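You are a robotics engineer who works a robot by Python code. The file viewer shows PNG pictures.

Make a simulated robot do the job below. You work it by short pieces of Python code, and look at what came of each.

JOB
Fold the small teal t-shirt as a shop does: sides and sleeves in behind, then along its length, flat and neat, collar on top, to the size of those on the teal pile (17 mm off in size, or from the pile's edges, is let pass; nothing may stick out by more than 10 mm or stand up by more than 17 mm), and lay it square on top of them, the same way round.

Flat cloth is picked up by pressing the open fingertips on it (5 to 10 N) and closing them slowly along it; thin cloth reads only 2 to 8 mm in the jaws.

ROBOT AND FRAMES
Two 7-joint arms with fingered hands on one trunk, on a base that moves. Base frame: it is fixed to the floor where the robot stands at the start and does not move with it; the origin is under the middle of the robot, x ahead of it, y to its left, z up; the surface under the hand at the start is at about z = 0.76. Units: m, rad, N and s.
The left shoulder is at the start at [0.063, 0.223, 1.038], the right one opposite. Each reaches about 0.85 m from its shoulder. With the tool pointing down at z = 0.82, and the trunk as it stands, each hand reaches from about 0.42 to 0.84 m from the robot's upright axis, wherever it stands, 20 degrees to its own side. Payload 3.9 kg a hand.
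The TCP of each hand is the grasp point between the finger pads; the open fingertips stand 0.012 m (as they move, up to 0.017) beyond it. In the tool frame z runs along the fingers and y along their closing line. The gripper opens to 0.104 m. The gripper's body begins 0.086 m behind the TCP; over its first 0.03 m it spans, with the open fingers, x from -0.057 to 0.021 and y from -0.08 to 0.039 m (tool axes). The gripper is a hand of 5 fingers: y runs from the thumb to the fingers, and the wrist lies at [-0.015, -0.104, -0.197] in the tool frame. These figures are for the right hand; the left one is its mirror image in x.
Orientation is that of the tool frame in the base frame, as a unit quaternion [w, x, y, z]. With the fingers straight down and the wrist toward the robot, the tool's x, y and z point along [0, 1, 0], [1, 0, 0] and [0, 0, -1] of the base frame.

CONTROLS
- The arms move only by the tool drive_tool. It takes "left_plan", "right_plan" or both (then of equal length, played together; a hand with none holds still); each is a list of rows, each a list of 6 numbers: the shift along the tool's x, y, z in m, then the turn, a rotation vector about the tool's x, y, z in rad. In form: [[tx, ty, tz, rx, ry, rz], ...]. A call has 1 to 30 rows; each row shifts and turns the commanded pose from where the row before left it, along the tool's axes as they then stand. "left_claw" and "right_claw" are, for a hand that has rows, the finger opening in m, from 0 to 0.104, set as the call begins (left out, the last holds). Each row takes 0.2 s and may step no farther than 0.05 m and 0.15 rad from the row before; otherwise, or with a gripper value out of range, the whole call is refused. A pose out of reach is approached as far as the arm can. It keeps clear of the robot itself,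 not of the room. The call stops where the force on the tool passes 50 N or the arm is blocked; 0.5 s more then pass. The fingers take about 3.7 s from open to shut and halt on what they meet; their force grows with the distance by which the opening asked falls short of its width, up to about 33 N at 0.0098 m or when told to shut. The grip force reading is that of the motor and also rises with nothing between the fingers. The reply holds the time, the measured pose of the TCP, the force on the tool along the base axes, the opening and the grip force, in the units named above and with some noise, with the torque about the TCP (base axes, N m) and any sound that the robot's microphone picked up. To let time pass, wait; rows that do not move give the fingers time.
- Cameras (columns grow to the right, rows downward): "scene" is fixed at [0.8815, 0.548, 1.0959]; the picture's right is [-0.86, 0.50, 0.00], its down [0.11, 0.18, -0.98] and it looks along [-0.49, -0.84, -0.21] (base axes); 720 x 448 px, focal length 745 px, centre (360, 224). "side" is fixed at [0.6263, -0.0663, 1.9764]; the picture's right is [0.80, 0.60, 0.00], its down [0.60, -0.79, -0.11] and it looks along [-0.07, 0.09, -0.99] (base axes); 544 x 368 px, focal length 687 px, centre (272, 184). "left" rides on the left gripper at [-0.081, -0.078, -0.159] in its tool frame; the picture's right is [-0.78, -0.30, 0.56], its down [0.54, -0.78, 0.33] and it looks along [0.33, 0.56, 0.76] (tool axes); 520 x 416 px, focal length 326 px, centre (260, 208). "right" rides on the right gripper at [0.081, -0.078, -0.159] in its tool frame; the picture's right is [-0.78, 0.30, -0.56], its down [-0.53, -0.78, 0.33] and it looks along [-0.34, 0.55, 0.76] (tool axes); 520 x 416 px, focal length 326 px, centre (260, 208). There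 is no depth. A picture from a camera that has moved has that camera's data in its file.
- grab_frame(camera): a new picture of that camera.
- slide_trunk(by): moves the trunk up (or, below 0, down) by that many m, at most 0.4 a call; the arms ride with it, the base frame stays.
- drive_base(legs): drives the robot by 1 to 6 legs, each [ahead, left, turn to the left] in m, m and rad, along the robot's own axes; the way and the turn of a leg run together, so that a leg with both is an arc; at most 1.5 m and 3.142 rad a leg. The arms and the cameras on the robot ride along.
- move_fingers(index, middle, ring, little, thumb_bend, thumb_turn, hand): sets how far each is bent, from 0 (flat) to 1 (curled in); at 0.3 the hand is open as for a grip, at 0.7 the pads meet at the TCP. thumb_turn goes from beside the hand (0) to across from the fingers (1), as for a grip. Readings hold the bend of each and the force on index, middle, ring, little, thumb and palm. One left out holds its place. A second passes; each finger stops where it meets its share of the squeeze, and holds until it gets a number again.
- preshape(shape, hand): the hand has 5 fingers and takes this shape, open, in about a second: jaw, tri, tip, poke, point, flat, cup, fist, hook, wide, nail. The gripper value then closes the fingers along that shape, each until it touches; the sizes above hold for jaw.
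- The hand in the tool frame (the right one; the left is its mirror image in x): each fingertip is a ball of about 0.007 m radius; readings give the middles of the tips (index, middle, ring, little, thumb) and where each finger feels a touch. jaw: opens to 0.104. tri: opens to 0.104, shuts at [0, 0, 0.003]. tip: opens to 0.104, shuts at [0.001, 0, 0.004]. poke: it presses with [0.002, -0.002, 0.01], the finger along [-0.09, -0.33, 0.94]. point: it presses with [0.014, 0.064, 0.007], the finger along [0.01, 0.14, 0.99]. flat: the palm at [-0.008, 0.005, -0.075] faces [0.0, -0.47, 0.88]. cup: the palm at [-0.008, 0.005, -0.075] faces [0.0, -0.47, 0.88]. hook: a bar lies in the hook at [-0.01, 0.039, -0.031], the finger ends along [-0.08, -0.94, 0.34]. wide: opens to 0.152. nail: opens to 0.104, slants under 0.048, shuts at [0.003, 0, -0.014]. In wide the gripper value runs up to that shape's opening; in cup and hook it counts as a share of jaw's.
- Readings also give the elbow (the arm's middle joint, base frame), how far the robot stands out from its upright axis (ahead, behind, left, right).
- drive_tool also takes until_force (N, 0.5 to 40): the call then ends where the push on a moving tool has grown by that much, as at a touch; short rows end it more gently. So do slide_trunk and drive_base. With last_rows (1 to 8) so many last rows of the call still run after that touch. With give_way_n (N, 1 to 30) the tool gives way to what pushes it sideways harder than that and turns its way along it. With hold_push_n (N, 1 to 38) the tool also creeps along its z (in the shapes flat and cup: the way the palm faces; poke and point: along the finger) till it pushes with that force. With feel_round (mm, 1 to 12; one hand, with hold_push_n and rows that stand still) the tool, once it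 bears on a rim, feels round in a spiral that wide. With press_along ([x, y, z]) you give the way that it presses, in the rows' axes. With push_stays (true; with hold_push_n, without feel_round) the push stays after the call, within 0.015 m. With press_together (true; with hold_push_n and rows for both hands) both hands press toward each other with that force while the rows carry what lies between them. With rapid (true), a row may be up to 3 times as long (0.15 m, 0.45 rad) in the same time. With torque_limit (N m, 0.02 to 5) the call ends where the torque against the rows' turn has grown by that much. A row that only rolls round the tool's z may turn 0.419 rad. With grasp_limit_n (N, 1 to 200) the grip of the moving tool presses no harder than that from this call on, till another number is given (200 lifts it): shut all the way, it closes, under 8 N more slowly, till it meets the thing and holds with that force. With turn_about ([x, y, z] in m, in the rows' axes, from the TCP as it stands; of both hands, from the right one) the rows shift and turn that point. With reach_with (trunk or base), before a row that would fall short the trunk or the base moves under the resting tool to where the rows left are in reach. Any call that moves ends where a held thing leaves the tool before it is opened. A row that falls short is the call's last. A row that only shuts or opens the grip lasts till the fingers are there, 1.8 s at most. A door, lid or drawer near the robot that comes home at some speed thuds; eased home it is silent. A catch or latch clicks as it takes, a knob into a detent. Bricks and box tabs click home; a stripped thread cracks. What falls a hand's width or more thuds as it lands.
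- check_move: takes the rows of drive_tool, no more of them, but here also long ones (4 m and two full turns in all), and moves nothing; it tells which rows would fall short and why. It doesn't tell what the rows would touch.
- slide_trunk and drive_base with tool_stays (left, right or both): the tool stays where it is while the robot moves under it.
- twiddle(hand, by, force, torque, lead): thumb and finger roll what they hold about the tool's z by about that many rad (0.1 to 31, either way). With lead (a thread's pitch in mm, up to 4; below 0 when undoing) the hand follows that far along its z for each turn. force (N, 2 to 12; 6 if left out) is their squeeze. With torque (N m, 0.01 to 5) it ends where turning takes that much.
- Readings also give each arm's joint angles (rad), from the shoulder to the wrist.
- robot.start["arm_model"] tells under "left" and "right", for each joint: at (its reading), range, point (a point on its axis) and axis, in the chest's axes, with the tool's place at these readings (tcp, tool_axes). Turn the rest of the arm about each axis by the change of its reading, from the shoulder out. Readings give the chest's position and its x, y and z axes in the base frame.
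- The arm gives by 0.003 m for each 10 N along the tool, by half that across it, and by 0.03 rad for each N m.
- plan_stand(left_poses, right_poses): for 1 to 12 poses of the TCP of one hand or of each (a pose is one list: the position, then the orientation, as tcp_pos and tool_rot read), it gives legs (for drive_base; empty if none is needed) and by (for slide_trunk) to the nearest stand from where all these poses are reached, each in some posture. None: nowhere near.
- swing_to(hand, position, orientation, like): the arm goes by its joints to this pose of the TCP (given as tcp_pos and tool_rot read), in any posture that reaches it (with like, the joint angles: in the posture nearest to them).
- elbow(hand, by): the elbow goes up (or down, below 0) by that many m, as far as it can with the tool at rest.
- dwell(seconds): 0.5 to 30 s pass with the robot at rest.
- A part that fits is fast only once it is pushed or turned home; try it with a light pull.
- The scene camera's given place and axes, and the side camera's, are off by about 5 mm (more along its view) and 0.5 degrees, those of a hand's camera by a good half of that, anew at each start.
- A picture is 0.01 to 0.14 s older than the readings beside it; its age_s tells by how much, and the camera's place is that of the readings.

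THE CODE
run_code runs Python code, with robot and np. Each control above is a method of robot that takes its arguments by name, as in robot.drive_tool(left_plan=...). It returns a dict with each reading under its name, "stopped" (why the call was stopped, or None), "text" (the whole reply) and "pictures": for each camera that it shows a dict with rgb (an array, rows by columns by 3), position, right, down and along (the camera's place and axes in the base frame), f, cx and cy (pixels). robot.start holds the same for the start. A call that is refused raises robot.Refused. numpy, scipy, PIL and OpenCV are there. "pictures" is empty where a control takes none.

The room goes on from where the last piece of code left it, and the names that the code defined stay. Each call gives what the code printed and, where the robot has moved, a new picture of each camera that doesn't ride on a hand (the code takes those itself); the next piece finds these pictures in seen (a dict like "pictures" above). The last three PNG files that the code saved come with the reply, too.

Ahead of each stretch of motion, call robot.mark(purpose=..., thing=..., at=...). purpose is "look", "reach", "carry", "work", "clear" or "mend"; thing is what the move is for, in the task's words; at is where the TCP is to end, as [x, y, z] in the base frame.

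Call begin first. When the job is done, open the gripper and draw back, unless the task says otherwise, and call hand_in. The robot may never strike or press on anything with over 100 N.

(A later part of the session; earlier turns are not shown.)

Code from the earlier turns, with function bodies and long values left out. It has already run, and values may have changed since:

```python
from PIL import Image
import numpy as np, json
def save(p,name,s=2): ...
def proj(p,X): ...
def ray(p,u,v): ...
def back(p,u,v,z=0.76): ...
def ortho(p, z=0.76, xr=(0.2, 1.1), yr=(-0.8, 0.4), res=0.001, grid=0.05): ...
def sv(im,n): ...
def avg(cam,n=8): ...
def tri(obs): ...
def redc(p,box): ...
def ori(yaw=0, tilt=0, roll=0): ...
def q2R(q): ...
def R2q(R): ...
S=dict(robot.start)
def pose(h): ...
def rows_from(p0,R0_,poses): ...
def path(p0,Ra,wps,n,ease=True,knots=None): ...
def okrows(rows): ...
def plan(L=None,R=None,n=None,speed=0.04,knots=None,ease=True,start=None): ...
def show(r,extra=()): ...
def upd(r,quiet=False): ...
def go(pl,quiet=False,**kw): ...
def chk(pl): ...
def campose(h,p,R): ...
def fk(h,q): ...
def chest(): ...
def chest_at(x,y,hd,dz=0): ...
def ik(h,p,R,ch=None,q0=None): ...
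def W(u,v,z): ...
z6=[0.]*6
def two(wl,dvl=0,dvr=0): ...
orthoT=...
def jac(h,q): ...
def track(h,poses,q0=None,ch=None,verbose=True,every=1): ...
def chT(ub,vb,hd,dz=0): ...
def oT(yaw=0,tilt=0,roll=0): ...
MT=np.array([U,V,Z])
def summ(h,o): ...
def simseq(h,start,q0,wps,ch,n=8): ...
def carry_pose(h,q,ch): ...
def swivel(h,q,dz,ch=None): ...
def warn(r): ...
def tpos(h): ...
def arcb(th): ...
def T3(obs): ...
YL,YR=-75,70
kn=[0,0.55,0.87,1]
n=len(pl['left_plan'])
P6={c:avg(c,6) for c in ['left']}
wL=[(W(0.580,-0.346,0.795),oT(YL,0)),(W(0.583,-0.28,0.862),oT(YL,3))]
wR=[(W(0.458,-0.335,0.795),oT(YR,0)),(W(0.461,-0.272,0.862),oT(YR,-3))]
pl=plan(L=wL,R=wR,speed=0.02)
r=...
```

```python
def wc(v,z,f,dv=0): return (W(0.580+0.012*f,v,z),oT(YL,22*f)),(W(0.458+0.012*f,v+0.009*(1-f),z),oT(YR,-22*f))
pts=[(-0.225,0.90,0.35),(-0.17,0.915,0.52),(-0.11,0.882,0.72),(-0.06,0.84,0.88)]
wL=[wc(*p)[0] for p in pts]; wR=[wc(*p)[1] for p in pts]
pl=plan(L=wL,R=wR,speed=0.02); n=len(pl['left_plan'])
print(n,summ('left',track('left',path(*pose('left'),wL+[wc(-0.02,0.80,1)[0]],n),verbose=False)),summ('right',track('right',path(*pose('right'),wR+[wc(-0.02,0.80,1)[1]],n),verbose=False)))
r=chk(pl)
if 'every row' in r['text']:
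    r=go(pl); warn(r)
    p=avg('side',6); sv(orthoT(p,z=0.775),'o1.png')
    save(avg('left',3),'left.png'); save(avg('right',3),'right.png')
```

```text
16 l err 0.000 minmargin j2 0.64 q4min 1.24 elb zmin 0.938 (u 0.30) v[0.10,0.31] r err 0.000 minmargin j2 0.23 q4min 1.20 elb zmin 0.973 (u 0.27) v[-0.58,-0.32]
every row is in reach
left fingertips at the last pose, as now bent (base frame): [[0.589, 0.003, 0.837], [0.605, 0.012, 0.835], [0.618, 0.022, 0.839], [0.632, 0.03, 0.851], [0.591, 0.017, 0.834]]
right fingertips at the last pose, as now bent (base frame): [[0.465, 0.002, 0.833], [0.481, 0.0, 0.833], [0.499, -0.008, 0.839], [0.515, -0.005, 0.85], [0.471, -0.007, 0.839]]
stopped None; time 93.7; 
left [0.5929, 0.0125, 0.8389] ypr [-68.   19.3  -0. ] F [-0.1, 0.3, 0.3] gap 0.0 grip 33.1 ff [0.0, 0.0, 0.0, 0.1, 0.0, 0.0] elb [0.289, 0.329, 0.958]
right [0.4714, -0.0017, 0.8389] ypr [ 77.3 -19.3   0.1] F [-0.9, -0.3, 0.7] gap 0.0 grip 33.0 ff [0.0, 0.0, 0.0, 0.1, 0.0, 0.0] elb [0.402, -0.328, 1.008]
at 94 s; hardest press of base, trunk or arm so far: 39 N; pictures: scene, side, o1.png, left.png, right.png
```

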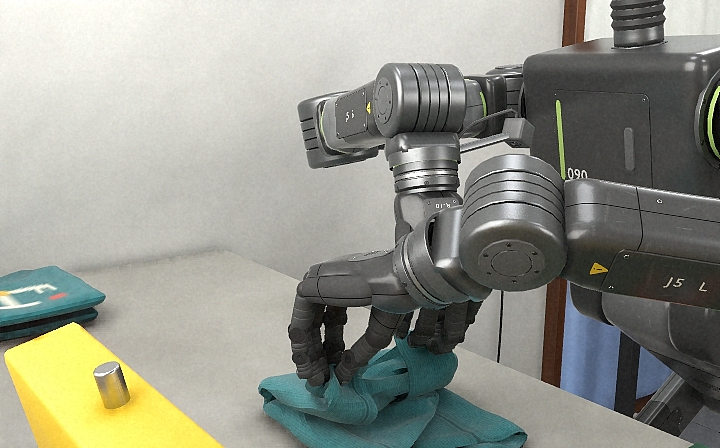

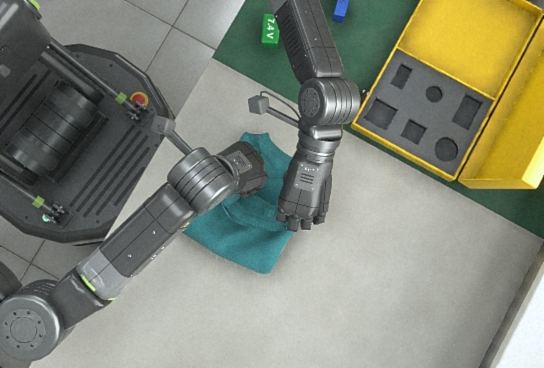

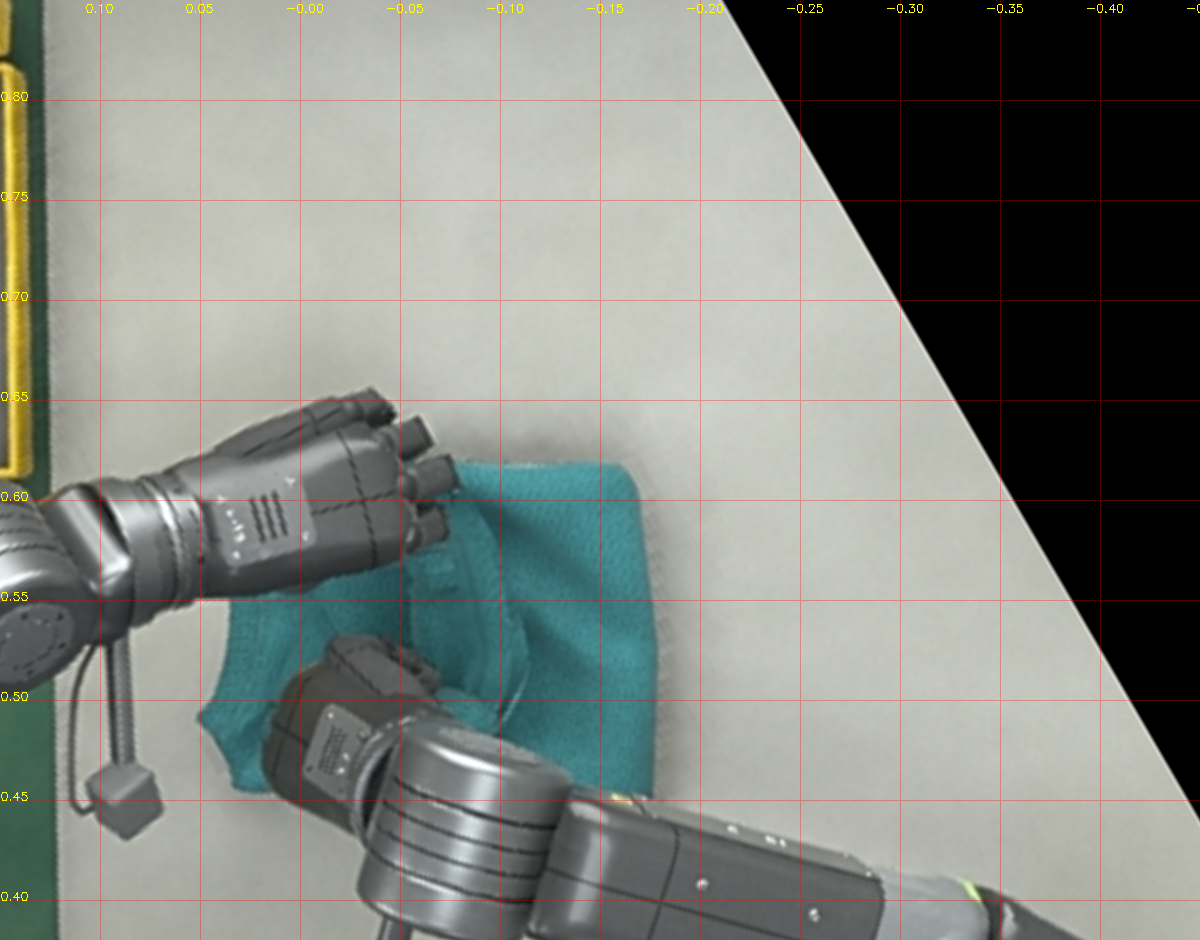

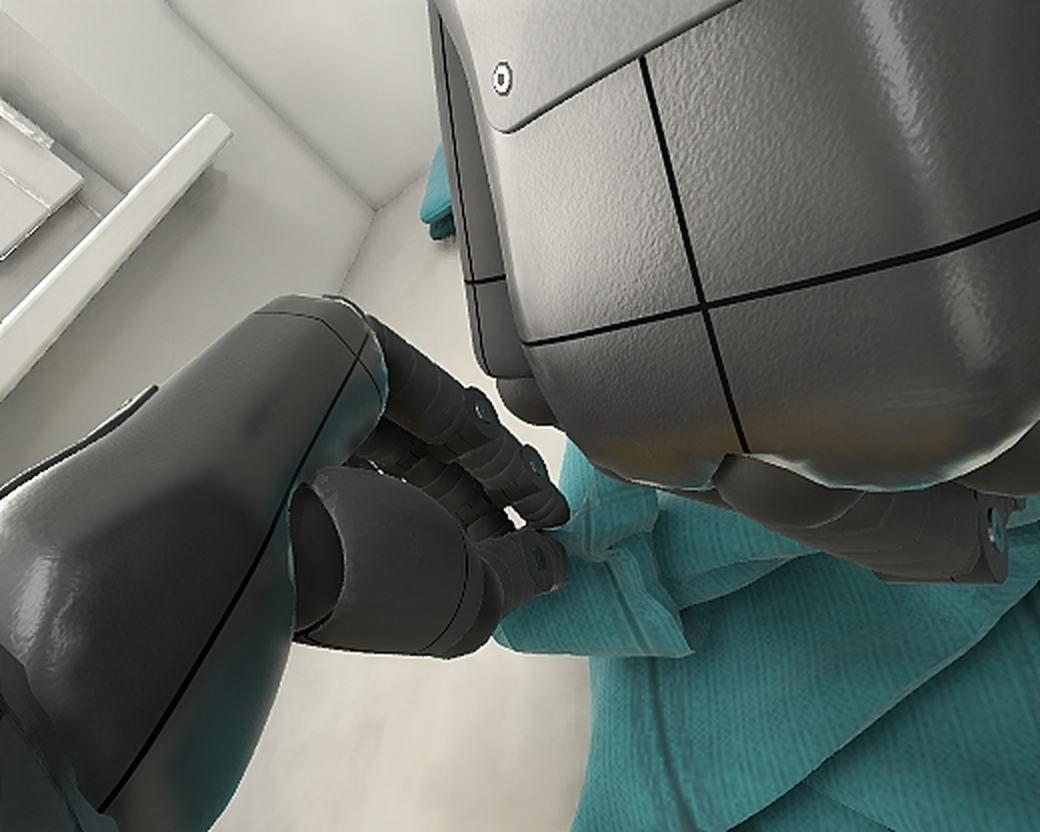

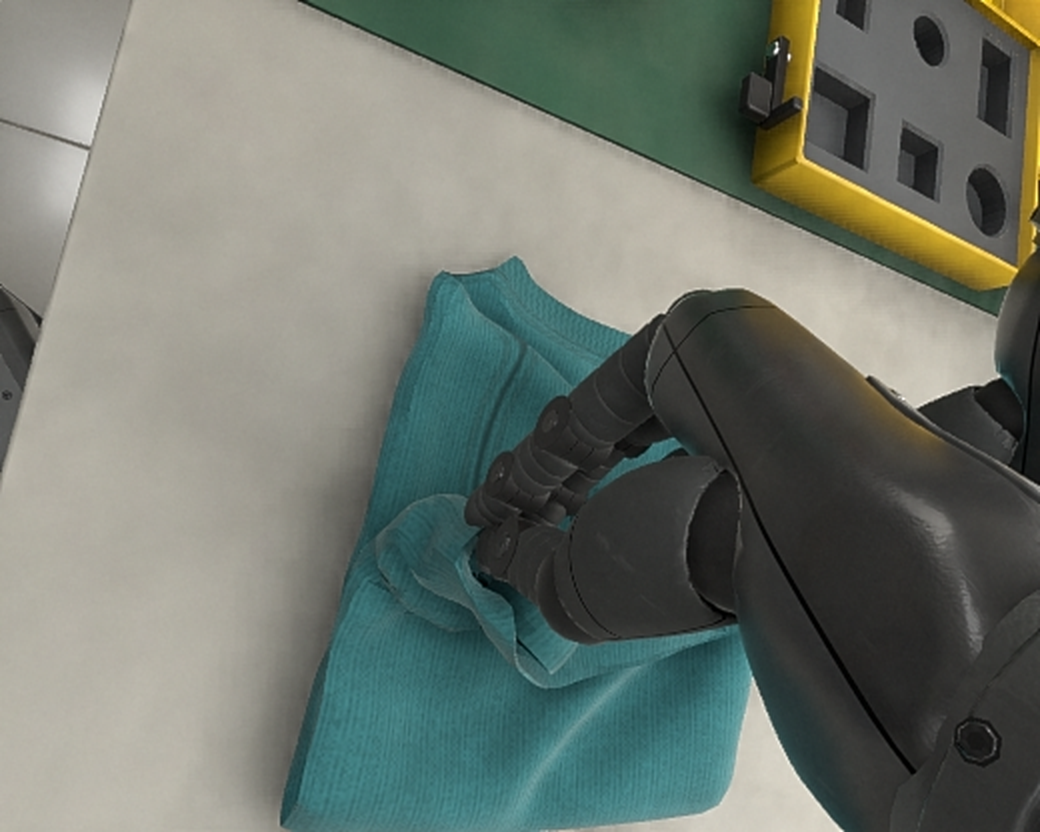

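```python
print(tpos('left'),tpos('right'),S['time'])
for tl,tr in [(35,35),(45,45),(45,55),(50,65)]:
    wL=[(W(0.594,-0.02,0.815),oT(YL,tl))]; wR=[(W(0.468,-0.02,0.815),oT(YR,-tr))]
    oL=track('left',path(*pose('left'),wL,6),verbose=False); oR=track('right',path(*pose('right'),wR,6),verbose=False)
    print(tl,tr,summ('left',oL),'wr',(MT@oL[-1][2][5]).round(3),'|',summ('right',oR),'wr',(MT@oR[-1][2][5]).round(3))
    print('   ',robot.check_move(**plan(L=wL,R=wR,speed=0.02))['text'].split('\n')[0])
Pn={c:avg(c,6) for c in ['scene','side','right']}
Image.fromarray(Pn['scene']['rgb'][290:448,240:550]).resize((1240,632),Image.LANCZOS).save('b.png')
print(T3([(Pn['side'],316,44),(P6['left'],0,0)])[0] if False else '')
```

```text
[ 0.59   -0.0598  0.8389] [ 0.4677 -0.0591  0.8389] 93.7
35 35 l err 0.000 minmargin j5 0.60 q4min 1.48 elb zmin 0.911 (u 0.29) v[0.30,0.31] wr [0.557 0.176 0.917] | r err 0.000 minmargin j2 0.05 q4min 0.92 elb zmin 1.010 (u 0.36) v[-0.36,-0.27] wr [4.920e-01 1.000e-03 1.037e+00]
    every row is in reach
45 45 l err 0.000 minmargin j5 0.43 q4min 1.43 elb zmin 0.883 (u 0.27) v[0.30,0.31] wr [0.553 0.19  0.881] | r err 0.057 minmargin j2 0.05 q4min 0.85 elb zmin 1.011 (u 0.36) v[-0.36,-0.26] wr [0.487 0.002 1.028]
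    right hand would fall short: row 4 (row 4: joint 2 at its end (1 is at the shoulder); short by 0.009 m and 0.087 rad; no clear posture reaches the last pose from here; it does with the base 0.1 m ahead and 0.0 to the left; it does with the tool turned by [0.262, -0.052, 0.0] rad about the base axes; with reach_with the robot looks for a place from which the rows are in reach)
45 55 l err 0.000 minmargin j5 0.43 q4min 1.43 elb zmin 0.883 (u 0.27) v[0.30,0.31] wr [0.553 0.19  0.881] | r err 0.104 minmargin j2 0.09 q4min 0.96 elb zmin 1.013 (u 0.36) v[-0.36,-0.28] wr [ 0.473 -0.02   1.012]
    right hand would fall short: row 4, 5, 6 (row 4: joint 2 at its end (1 is at the shoulder); short by 0.004 m and 0.052 rad; no clear posture reaches the last pose from here; it does with the base 0.071 m ahead and 0.071 to the left; it does with the tool turned by [0.506, -0.122, 0.0] rad about the base axes; with reach_with the robot looks for a place from which the rows are in reach)
50 65 l err 0.000 minmargin j5 0.36 q4min 1.40 elb zmin 0.869 (u 0.27) v[0.30,0.31] wr [0.552 0.195 0.862] | r err 0.127 minmargin j2 0.01 q4min 0.83 elb zmin 1.015 (u 0.36) v[-0.35,-0.25] wr [ 0.472 -0.007  0.991]
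    right hand would fall short: row 4, 5, 6, 7 (row 4: joint 2 at its end (1 is at the shoulder); short by 0.004 m and 0.052 rad; no clear posture reaches the last pose from here; it does with the base 0.141 m ahead and 0.141 to the left; it does with the tool turned by [0.506, -0.122, 0.0] rad about the base axes; with reach_with the robot looks for a place from which the rows are in reach)
at 94 s; hardest press of base, trunk or arm so far: 39 N; pictures: scene, side, b.png
```

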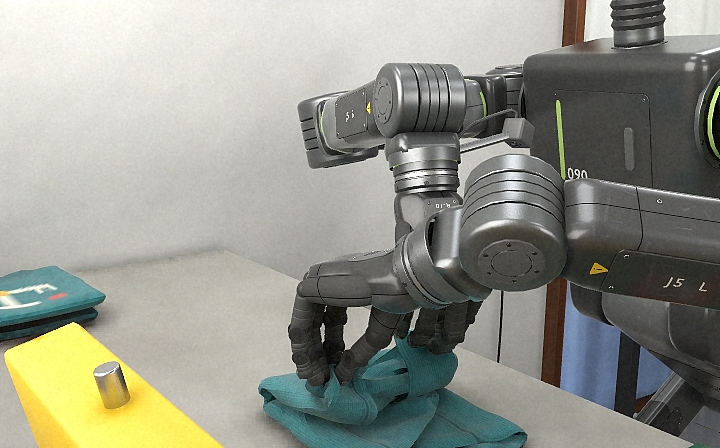

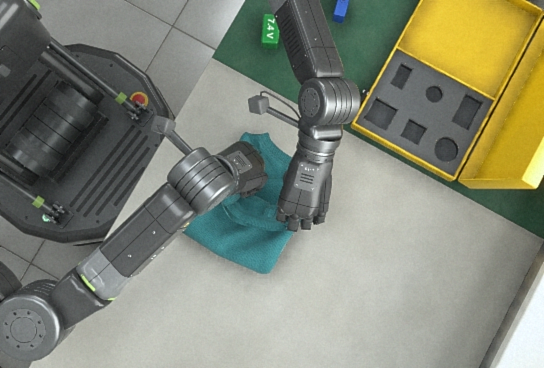

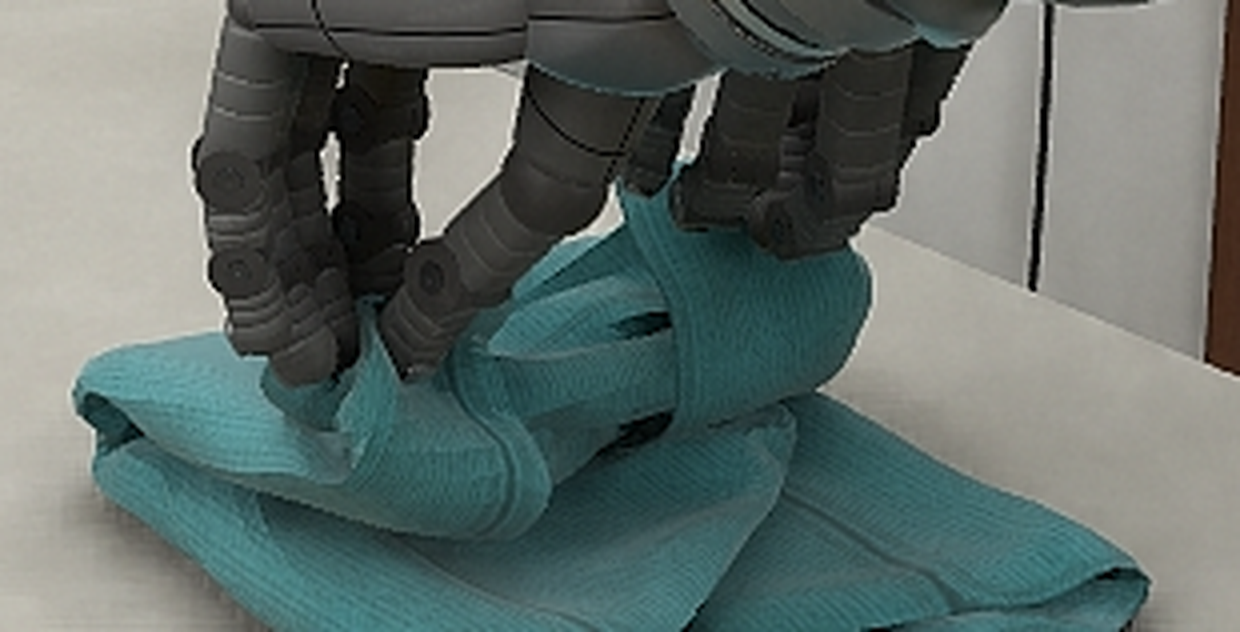

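```python
wL=[(W(0.593,-0.036,0.828),oT(YL,32)),(W(0.595,-0.014,0.812),oT(YL,41))]; wR=[(W(0.467,-0.036,0.828),oT(YR,-28)),(W(0.466,-0.016,0.812),oT(YR,-34))]
pl=plan(L=wL,R=wR,speed=0.011); r=chk(pl)
if 'every row' in r['text']:
    r=go(pl); warn(r)
    def look(z=0.775,crop=(240,290,560,448)):
        Q={c:avg(c,5) for c in ['scene','side','left','right']}
        sv(orthoT(Q['side'],z=z,ur=(0.38,0.70),vr=(-0.25,0.12),res=0.0004),'o1.png')
        im=Image.fromarray(Q['scene']['rgb']).crop(crop); im.resize((im.width*4,im.height*4),Image.LANCZOS).save('b.png')
        Image.fromarray(np.hstack([Q['left']['rgb'],Q['right']['rgb']])).resize((1820,728),Image.LANCZOS).save('h.png')
        return Q
    Q=look()
```

```text
every row is in reach
left fingertips at the last pose, as now bent (base frame): [[0.589, 0.048, 0.813], [0.605, 0.057, 0.811], [0.617, 0.068, 0.812], [0.63, 0.08, 0.822], [0.591, 0.061, 0.805]]
right fingertips at the last pose, as now bent (base frame): [[0.458, 0.044, 0.806], [0.474, 0.04, 0.805], [0.492, 0.035, 0.812], [0.508, 0.04, 0.821], [0.464, 0.037, 0.813]]
stopped None; time 95.5; 
left [0.5926, 0.059, 0.8119] ypr [-67.9  41.3  -0.1] F [-0.4, 0.0, 0.6] gap 0.0 grip 32.7 ff [0.0, 0.0, 0.1, 0.0, 0.0, 0.1] elb [0.235, 0.341, 0.892]
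right [0.4647, 0.0414, 0.8125] ypr [ 76.9 -33.9  -0.2] F [-0.3, -0.3, 0.9] gap 0.0 grip 33.3 ff [0.0, 0.0, 0.0, 0.0, 0.0, 0.0] elb [0.38, -0.228, 1.032]
at 96 s; hardest press of base, trunk or arm so far: 39 N; pictures: scene, side, o1.png, b.png, h.png
```

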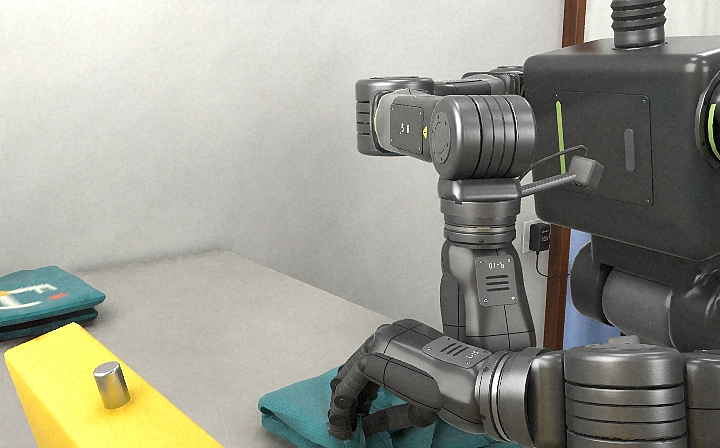

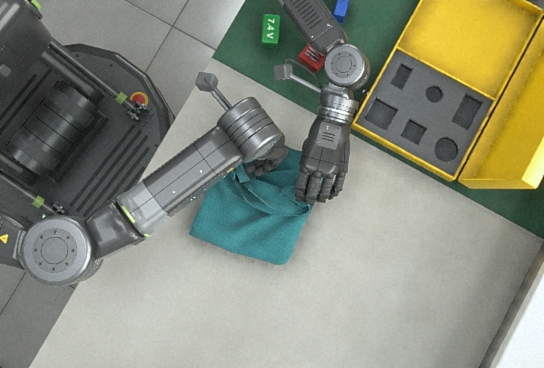

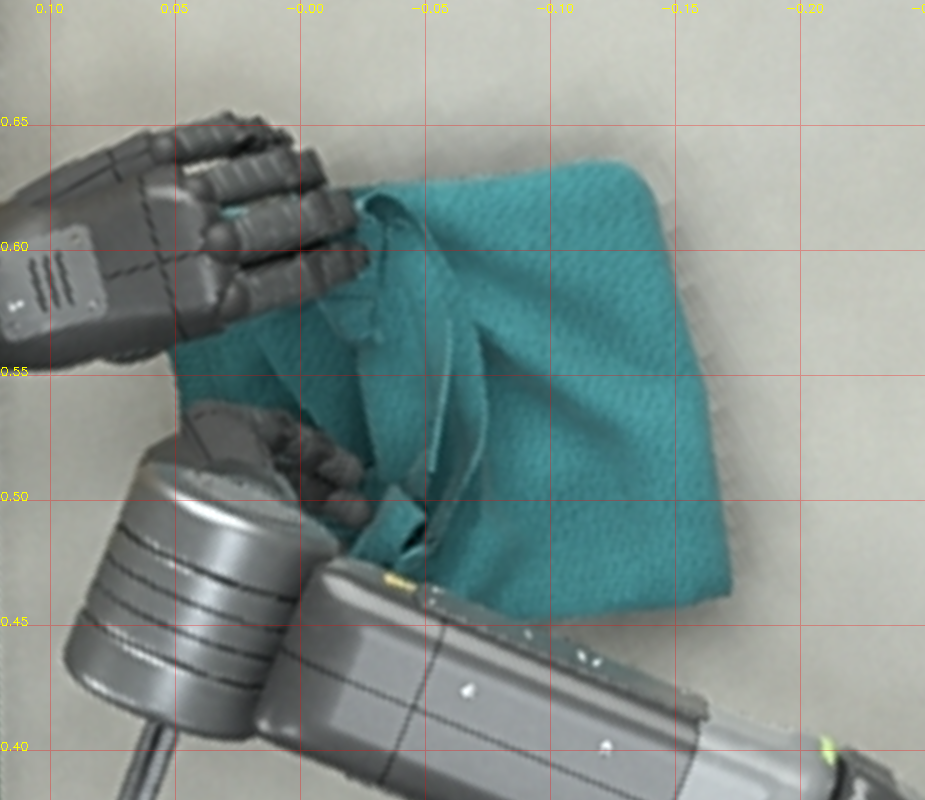

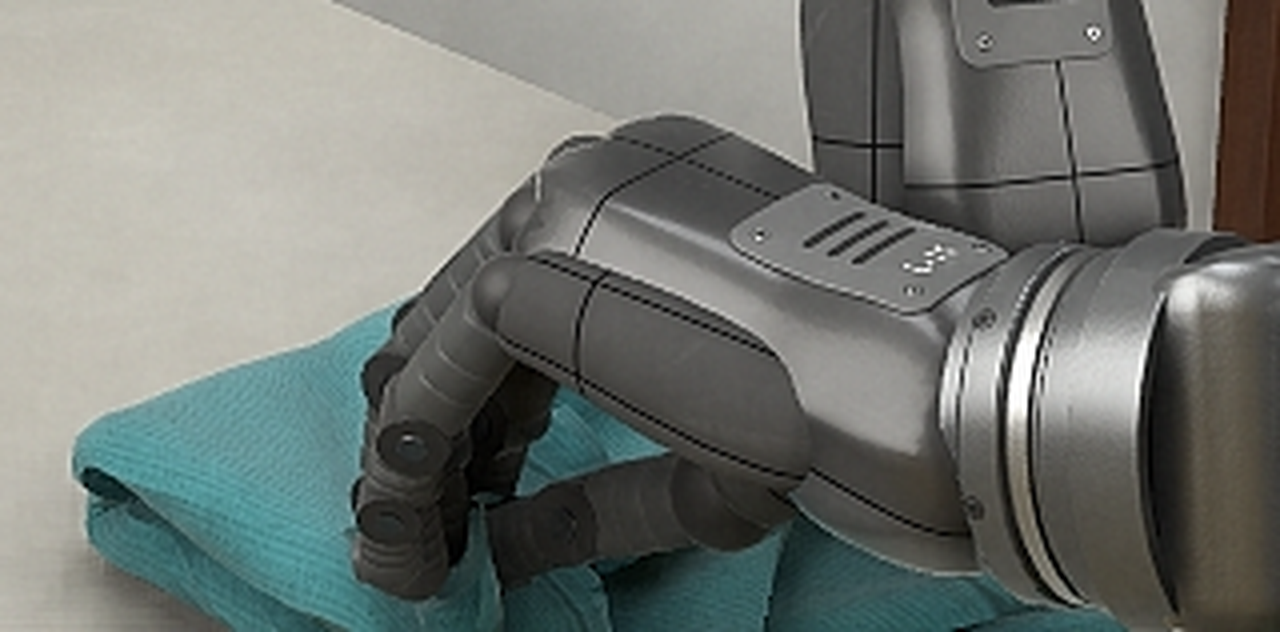

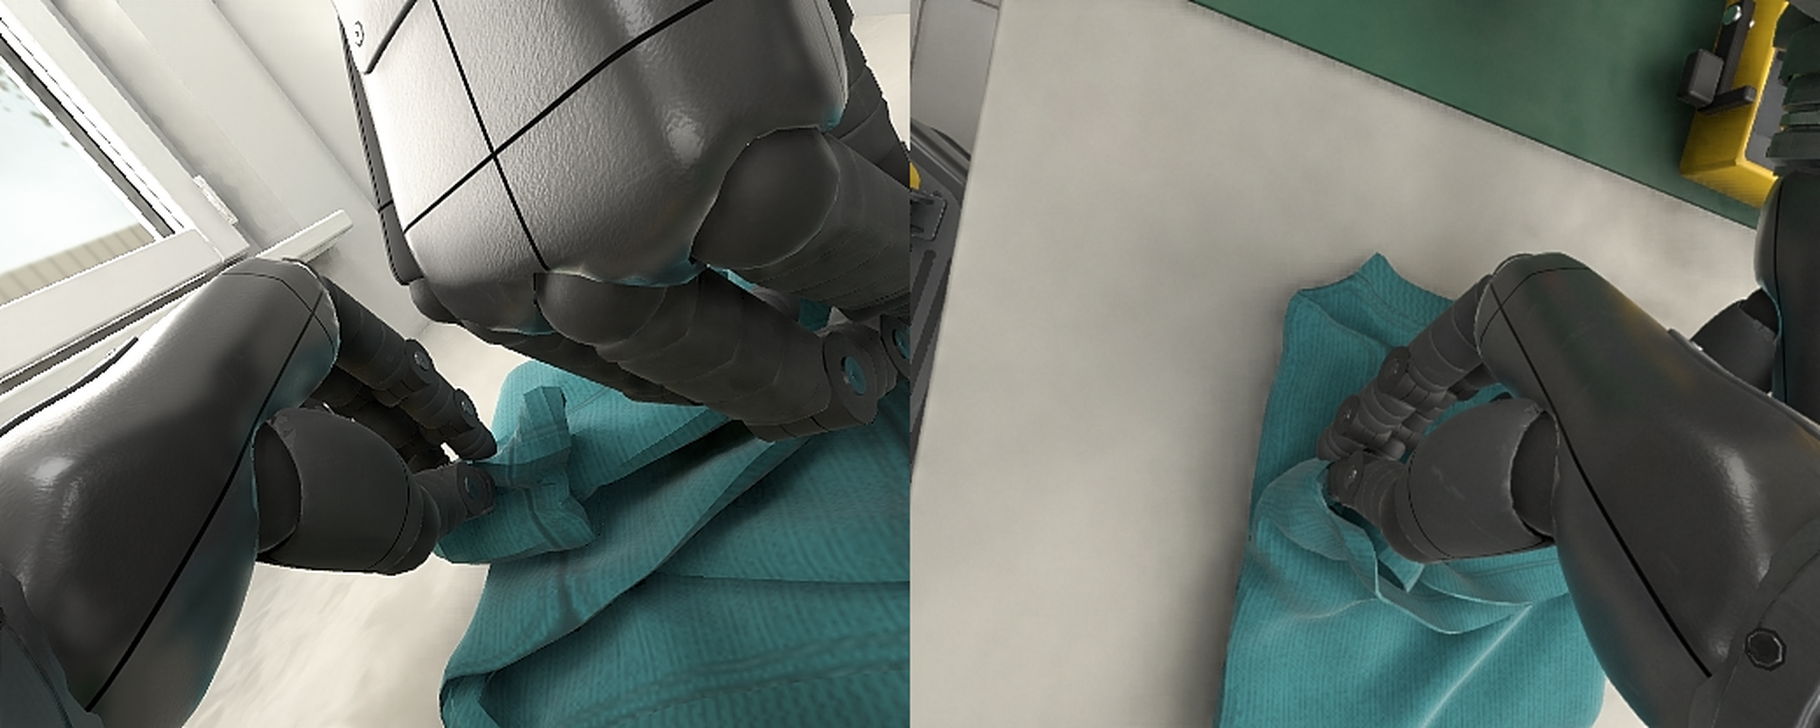

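```python
robot.mark(purpose='clear',thing='teal t-shirt, length fold',at=W(0.47,-0.12,0.95).tolist())
pl=plan(L=[(W(0.595,-0.012,0.815),oT(YL,41))],R=[(W(0.466,-0.015,0.815),oT(YR,-34))],n=4)
r=go(pl,left_claw=0.024,right_claw=0.024); warn(r)
Q=look()
```

```text
stopped None; time 97.0; 
left [0.5918, 0.0603, 0.8147] ypr [-67.9  41.1  -0.2] F [-0.1, 0.4, 0.5] gap 0.0255 grip 0.1 ff [0.0, 0.0, 0.0, 0.0, 0.0, 0.0] elb [0.234, 0.342, 0.894]
right [0.4646, 0.0414, 0.8148] ypr [ 76.9 -34.4   0. ] F [-0.5, -0.3, 0.8] gap 0.0248 grip 0.0 ff [0.0, 0.0, 0.0, 0.0, 0.0, 0.0] elb [0.379, -0.225, 1.033]
at 97 s; hardest press of base, trunk or arm so far: 39 N; pictures: scene, side, o1.png, b.png, h.png
```

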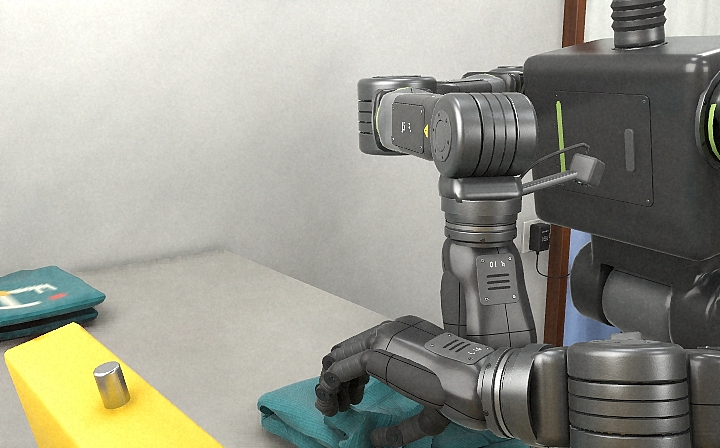

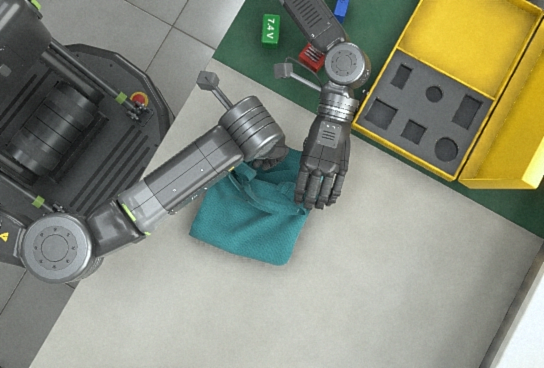

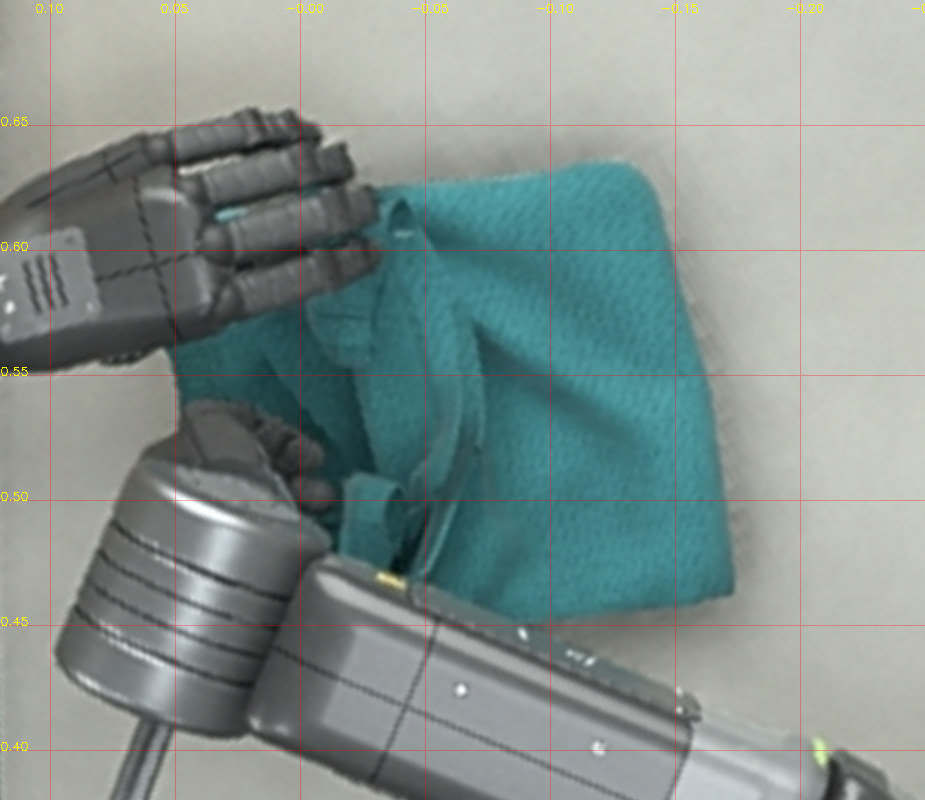

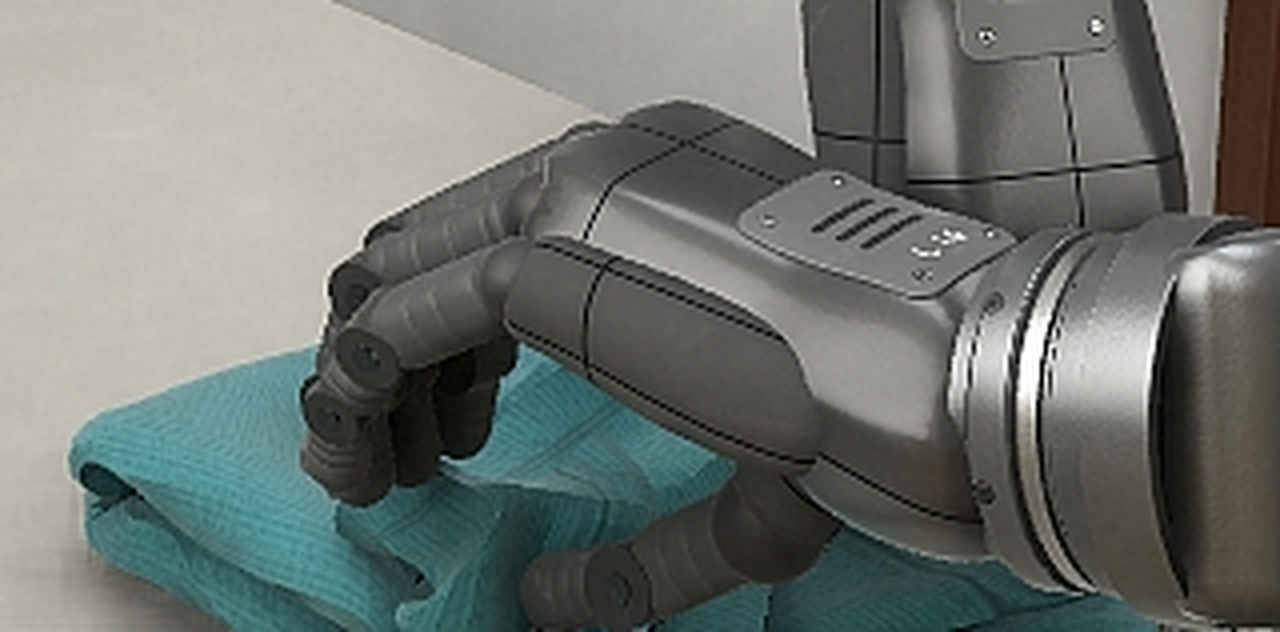

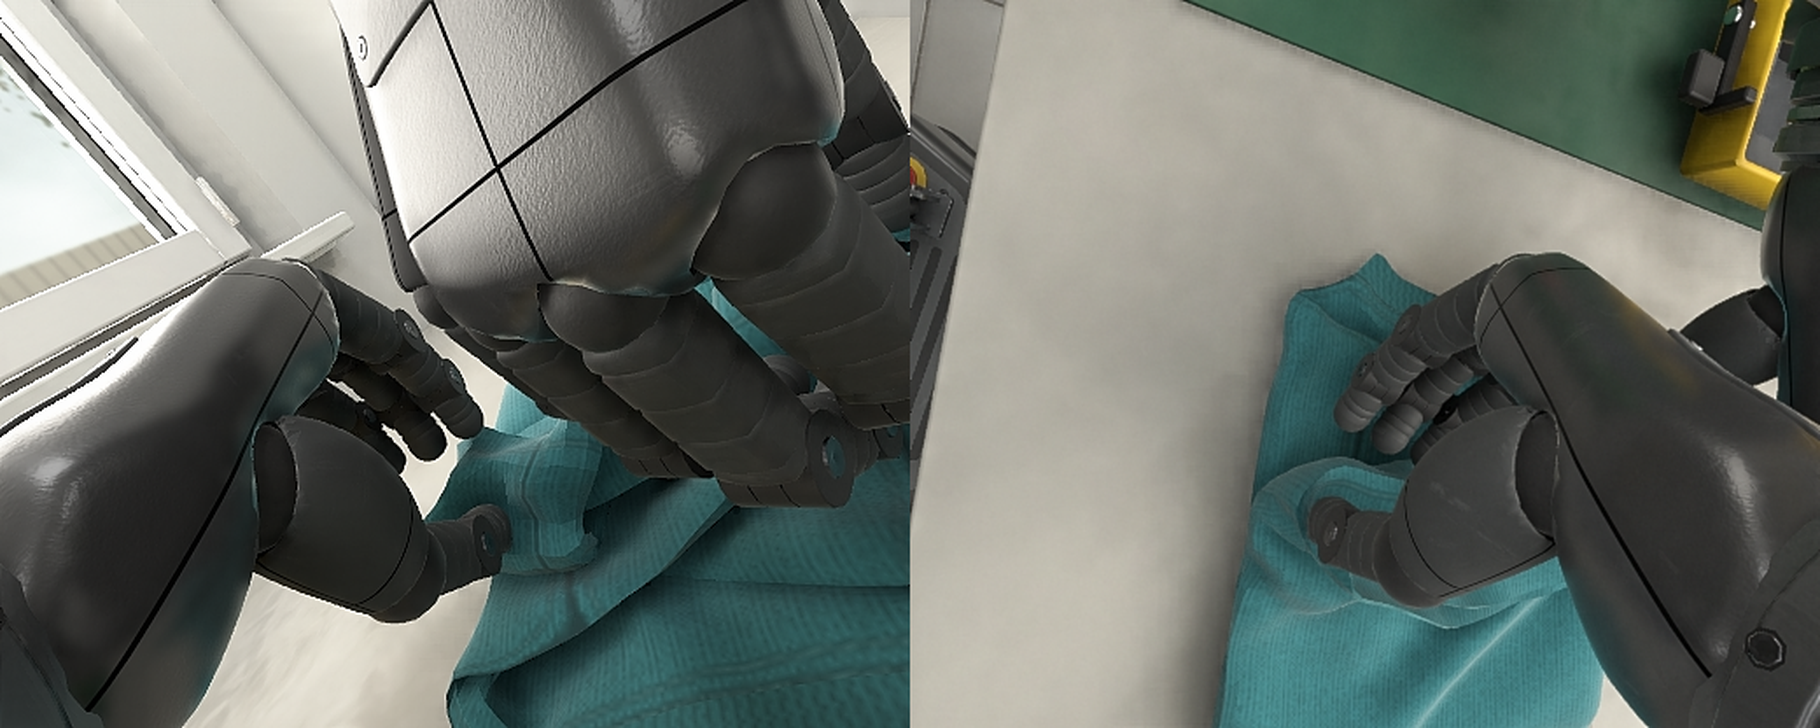

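```python
wL=[(W(0.595,0.008,0.84),oT(YL,36)),(W(0.59,0.03,0.89),oT(-72,20)),(W(0.60,0.075,0.95),oT(-68,-5))]; wR=[(W(0.466,-0.008,0.845),oT(YR,-28)),(W(0.465,-0.06,0.89),oT(YR,-14)),(W(0.48,-0.20,0.93),oT(60,0))]
kn=[0,0.2,0.5,1]
pl=plan(L=wL,R=wR,speed=0.03,knots=kn); n=len(pl['left_plan'])
print(n,summ('left',track('left',path(*pose('left'),wL,n,knots=kn),verbose=False)),summ('right',track('right',path(*pose('right'),wR,n,knots=kn),verbose=False)))
r=chk(pl)
if 'every row' in r['text']:
    r=go(pl); warn(r); Q=look()
```

```text
12 l err 0.000 minmargin j6 0.51 q4min 1.37 elb zmin 0.897 (u 0.28) v[0.30,0.33] r err 0.000 minmargin j2 0.06 q4min 0.95 elb zmin 1.030 (u 0.30) v[-0.55,-0.27]
every row is in reach
left fingertips at the last pose, as now bent (base frame): [[0.59, 0.128, 0.945], [0.605, 0.136, 0.946], [0.62, 0.143, 0.949], [0.633, 0.148, 0.961], [0.576, 0.164, 0.95]]
right fingertips at the last pose, as now bent (base frame): [[0.502, -0.121, 0.925], [0.518, -0.127, 0.925], [0.532, -0.134, 0.929], [0.547, -0.137, 0.941], [0.492, -0.159, 0.926]]
stopped None; time 99.9; 
left [0.586, 0.1469, 0.9506] ypr [-60.9  -5.4   0.1] F [0.0, 0.5, 0.1] gap 0.0252 grip 0.0 ff [0.0, 0.0, 0.0, 0.0, 0.0, 0.0] elb [0.296, 0.336, 1.043]
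right [0.5001, -0.141, 0.9288] ypr [67.2  0.3  0.3] F [0.1, 0.3, 0.3] gap 0.0248 grip 0.0 ff [0.0, 0.0, 0.1, 0.0, 0.1, 0.0] elb [0.363, -0.514, 1.037]
at 100 s; hardest press of base, trunk or arm so far: 39 N; pictures: scene, side, o1.png, b.png, h.png
```

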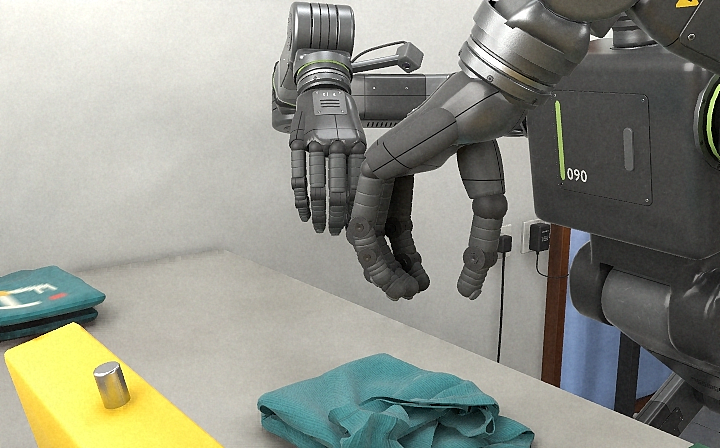

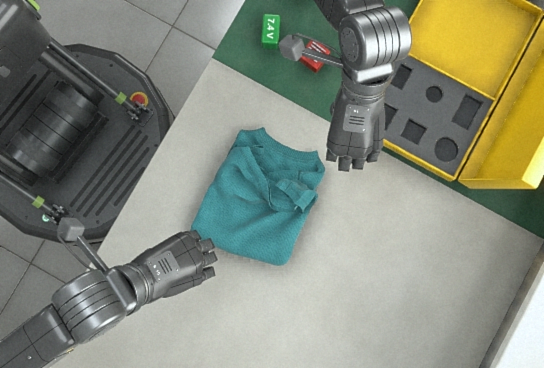

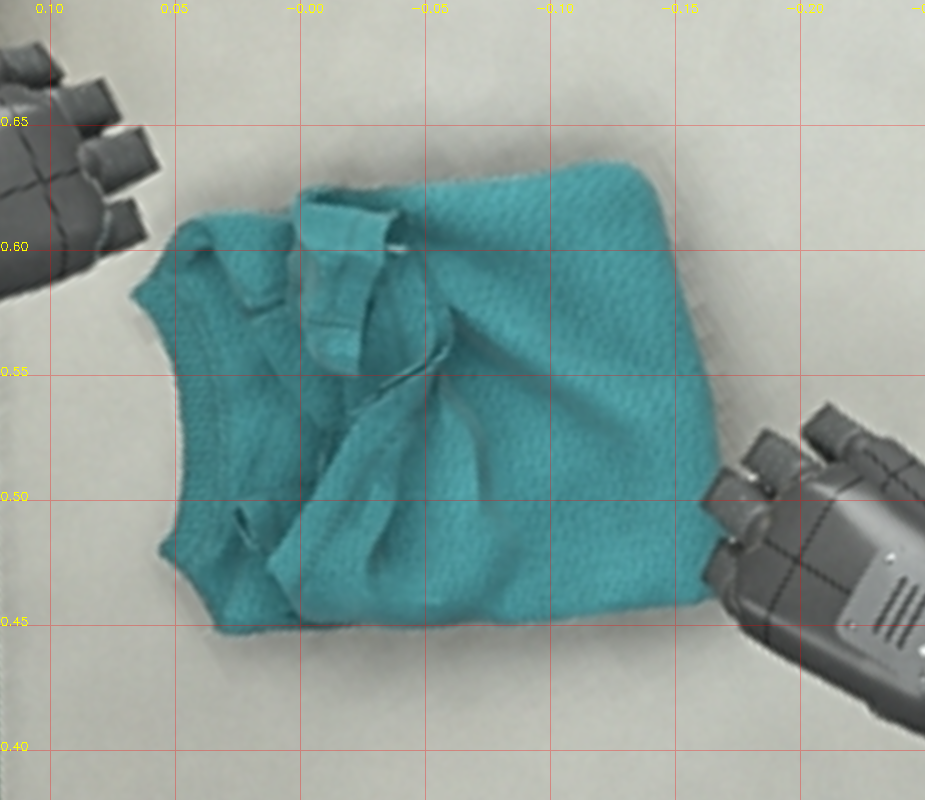

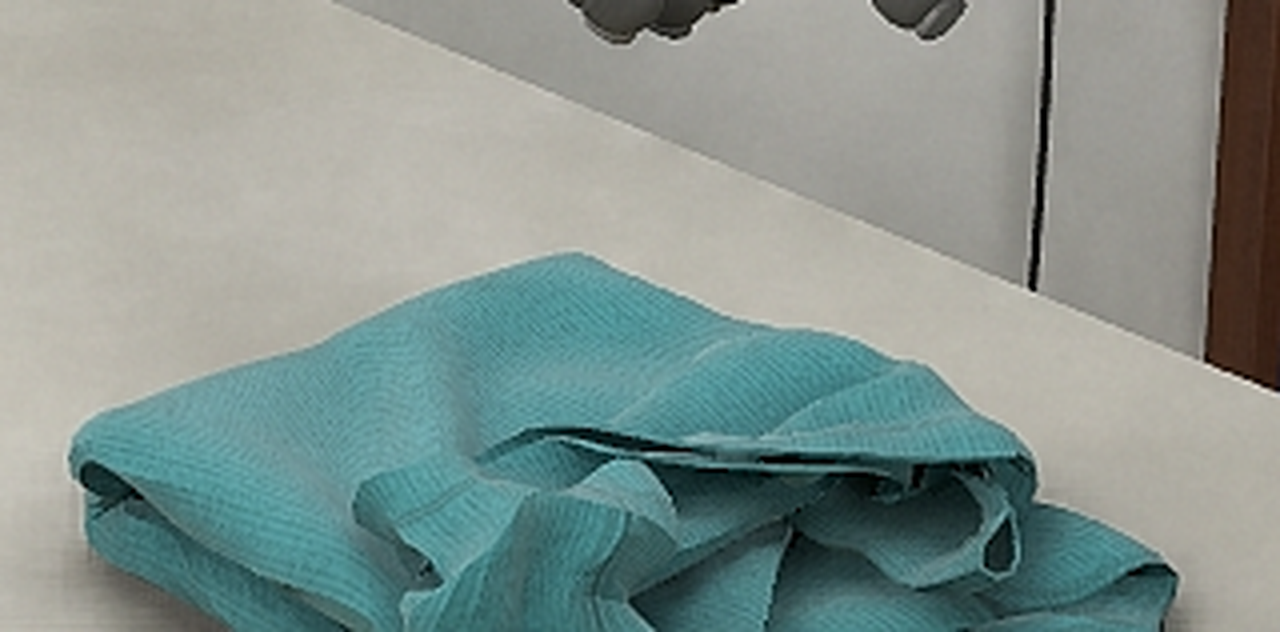

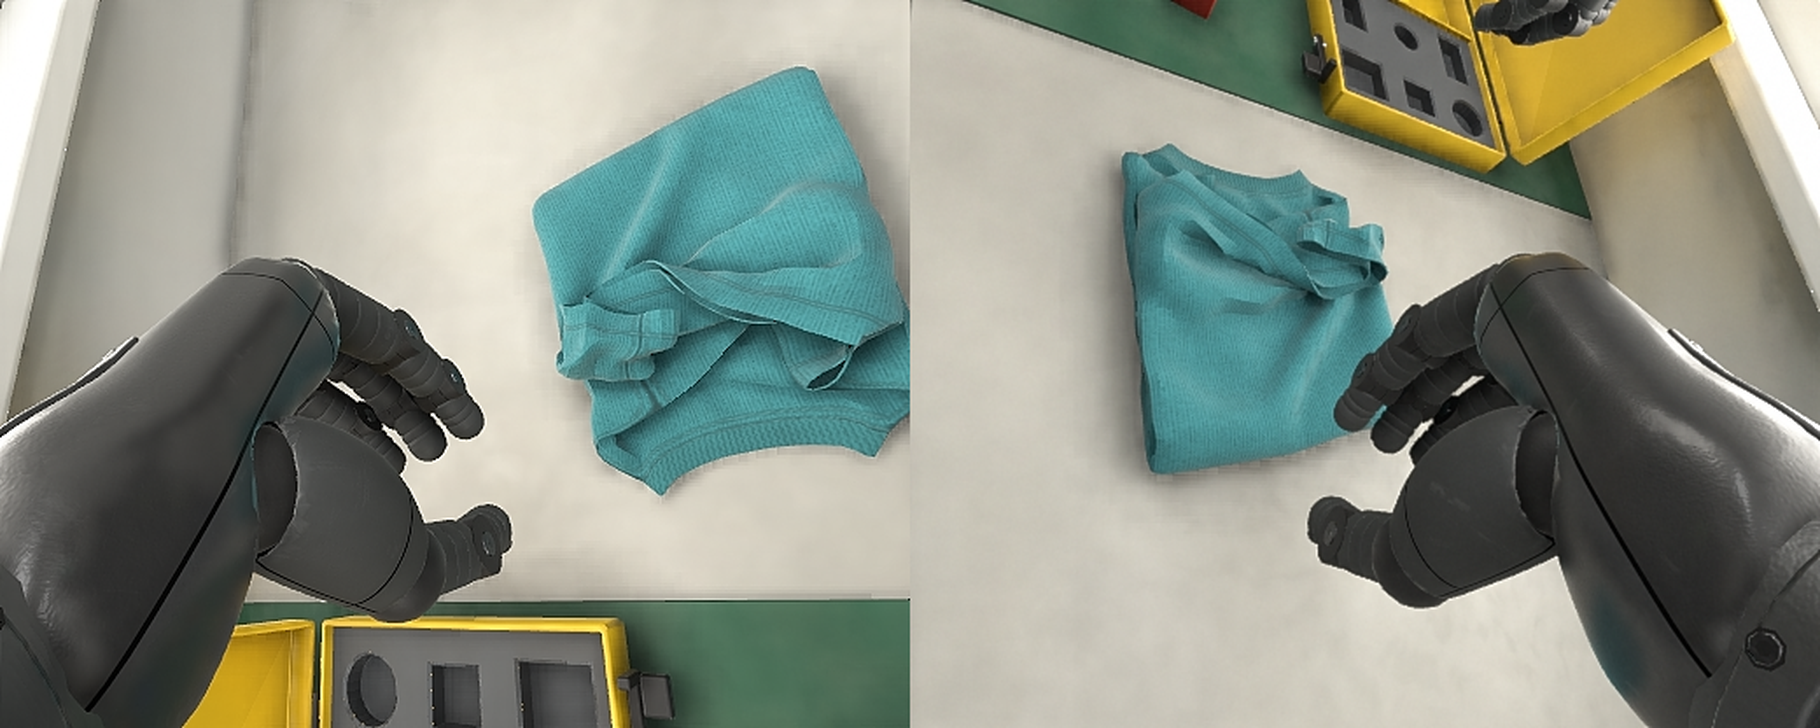

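```python
def sideuv(p,u,v,z=0.775): return (p,*proj(p,W(u,v,z)))
k=1.75
for nm,(u,v),l,rr in [('body apex',(0.575,-0.060),(655,262),(1325-910,298)),('far flap hem',(0.551,-0.024),(676,310),(1310-910,222)),('near hem corner',(0.474,0.012),(897,325),(1178-910,173)),('near flap corner',(0.496,0.024),(810,388),None),('far tip',(0.583,0.068),(661,494),(1300-910,170)),('near tip',(0.479,0.056),(877,456),(1170-910,144))]:
    ob=[sideuv(Q['side'],u,v),(Q['left'],l[0]/k,l[1]/k)]+([(Q['right'],rr[0]/k,rr[1]/k)] if rr else [])
    print(nm,T3(ob), T3(ob[1:])[0] if rr else '')
def tcp_for(tip,R,off): return np.array(tip)-R.apply(off)
RLk=oT(-80,-22); offk=np.array([0.011,0.047,0.004])
a=tcp_for(W(0.589,-0.088,0.783),RLk,offk); b=tcp_for(W(0.576,0.045,0.781),RLk,offk); print(MT@a,MT@b)
RRh=oT(50,15)
wL=[(a+[0,0.01,0.06],RLk),(a+[0,0,0.012],RLk)]; wR=[(W(0.49,-0.15,0.84),RRh),(W(0.49,-0.146,0.80),RRh)]
pl=plan(L=wL,R=wR,speed=0.03); n=len(pl['left_plan'])
print(n,summ('left',track('left',path(*pose('left'),wL+[(b,RLk)],n),verbose=False)),summ('right',track('right',path(*pose('right'),wR,n),verbose=False)))
r=chk(pl)
```

```text
body apex (array([ 0.5657, -0.0609,  0.7906]), [[-4.8, -2.9], [-9.1, 3.9], [0.0, 1.9]]) [ 0.5582 -0.0613  0.7968]
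far flap hem (array([ 0.5481, -0.0219,  0.813 ]), [[-0.8, -4.4], [-3.1, -1.1], [1.5, 4.5]]) [ 0.5449 -0.0187  0.8161]
near hem corner (array([0.4654, 0.0076, 0.7991]), [[-6.1, -2.6], [-16.4, 4.5], [0.5, -0.9]]) [0.4592 0.0055 0.8025]
near flap corner (array([0.4944, 0.024 , 0.7733]), [[-0.8, -0.3], [-1.8, 0.6]]) 
far tip (array([0.5793, 0.0715, 0.7597]), [[-1.4, -1.3], [-0.8, 1.3], [1.5, 1.7]]) [0.5766 0.071  0.7625]
near tip (array([0.4736, 0.0598, 0.7601]), [[-1.4, -1.7], [-3.4, 0.0], [1.0, 1.2]]) [0.4717 0.0601 0.7615]
[ 0.57086014 -0.04847019  0.80431525] [0.55786014 0.08452981 0.80231525]
9 l err 0.000 minmargin j6 0.47 q4min 1.40 elb zmin 1.000 (u 0.37) v[0.21,0.30] r err 0.000 minmargin j4 0.54 q4min 1.83 elb zmin 0.940 (u 0.28) v[-0.55,-0.55]
every row is in reach
left fingertips at the last pose, as now bent (base frame): [[0.572, 0.004, 0.806], [0.588, 0.008, 0.807], [0.605, 0.011, 0.809], [0.62, 0.009, 0.82], [0.567, 0.04, 0.821]]
right fingertips at the last pose, as now bent (base frame): [[0.51, -0.066, 0.801], [0.525, -0.074, 0.801], [0.537, -0.085, 0.805], [0.55, -0.093, 0.817], [0.495, -0.101, 0.792]]
at 100 s; hardest press of base, trunk or arm so far: 39 N; pictures: scene, side
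```

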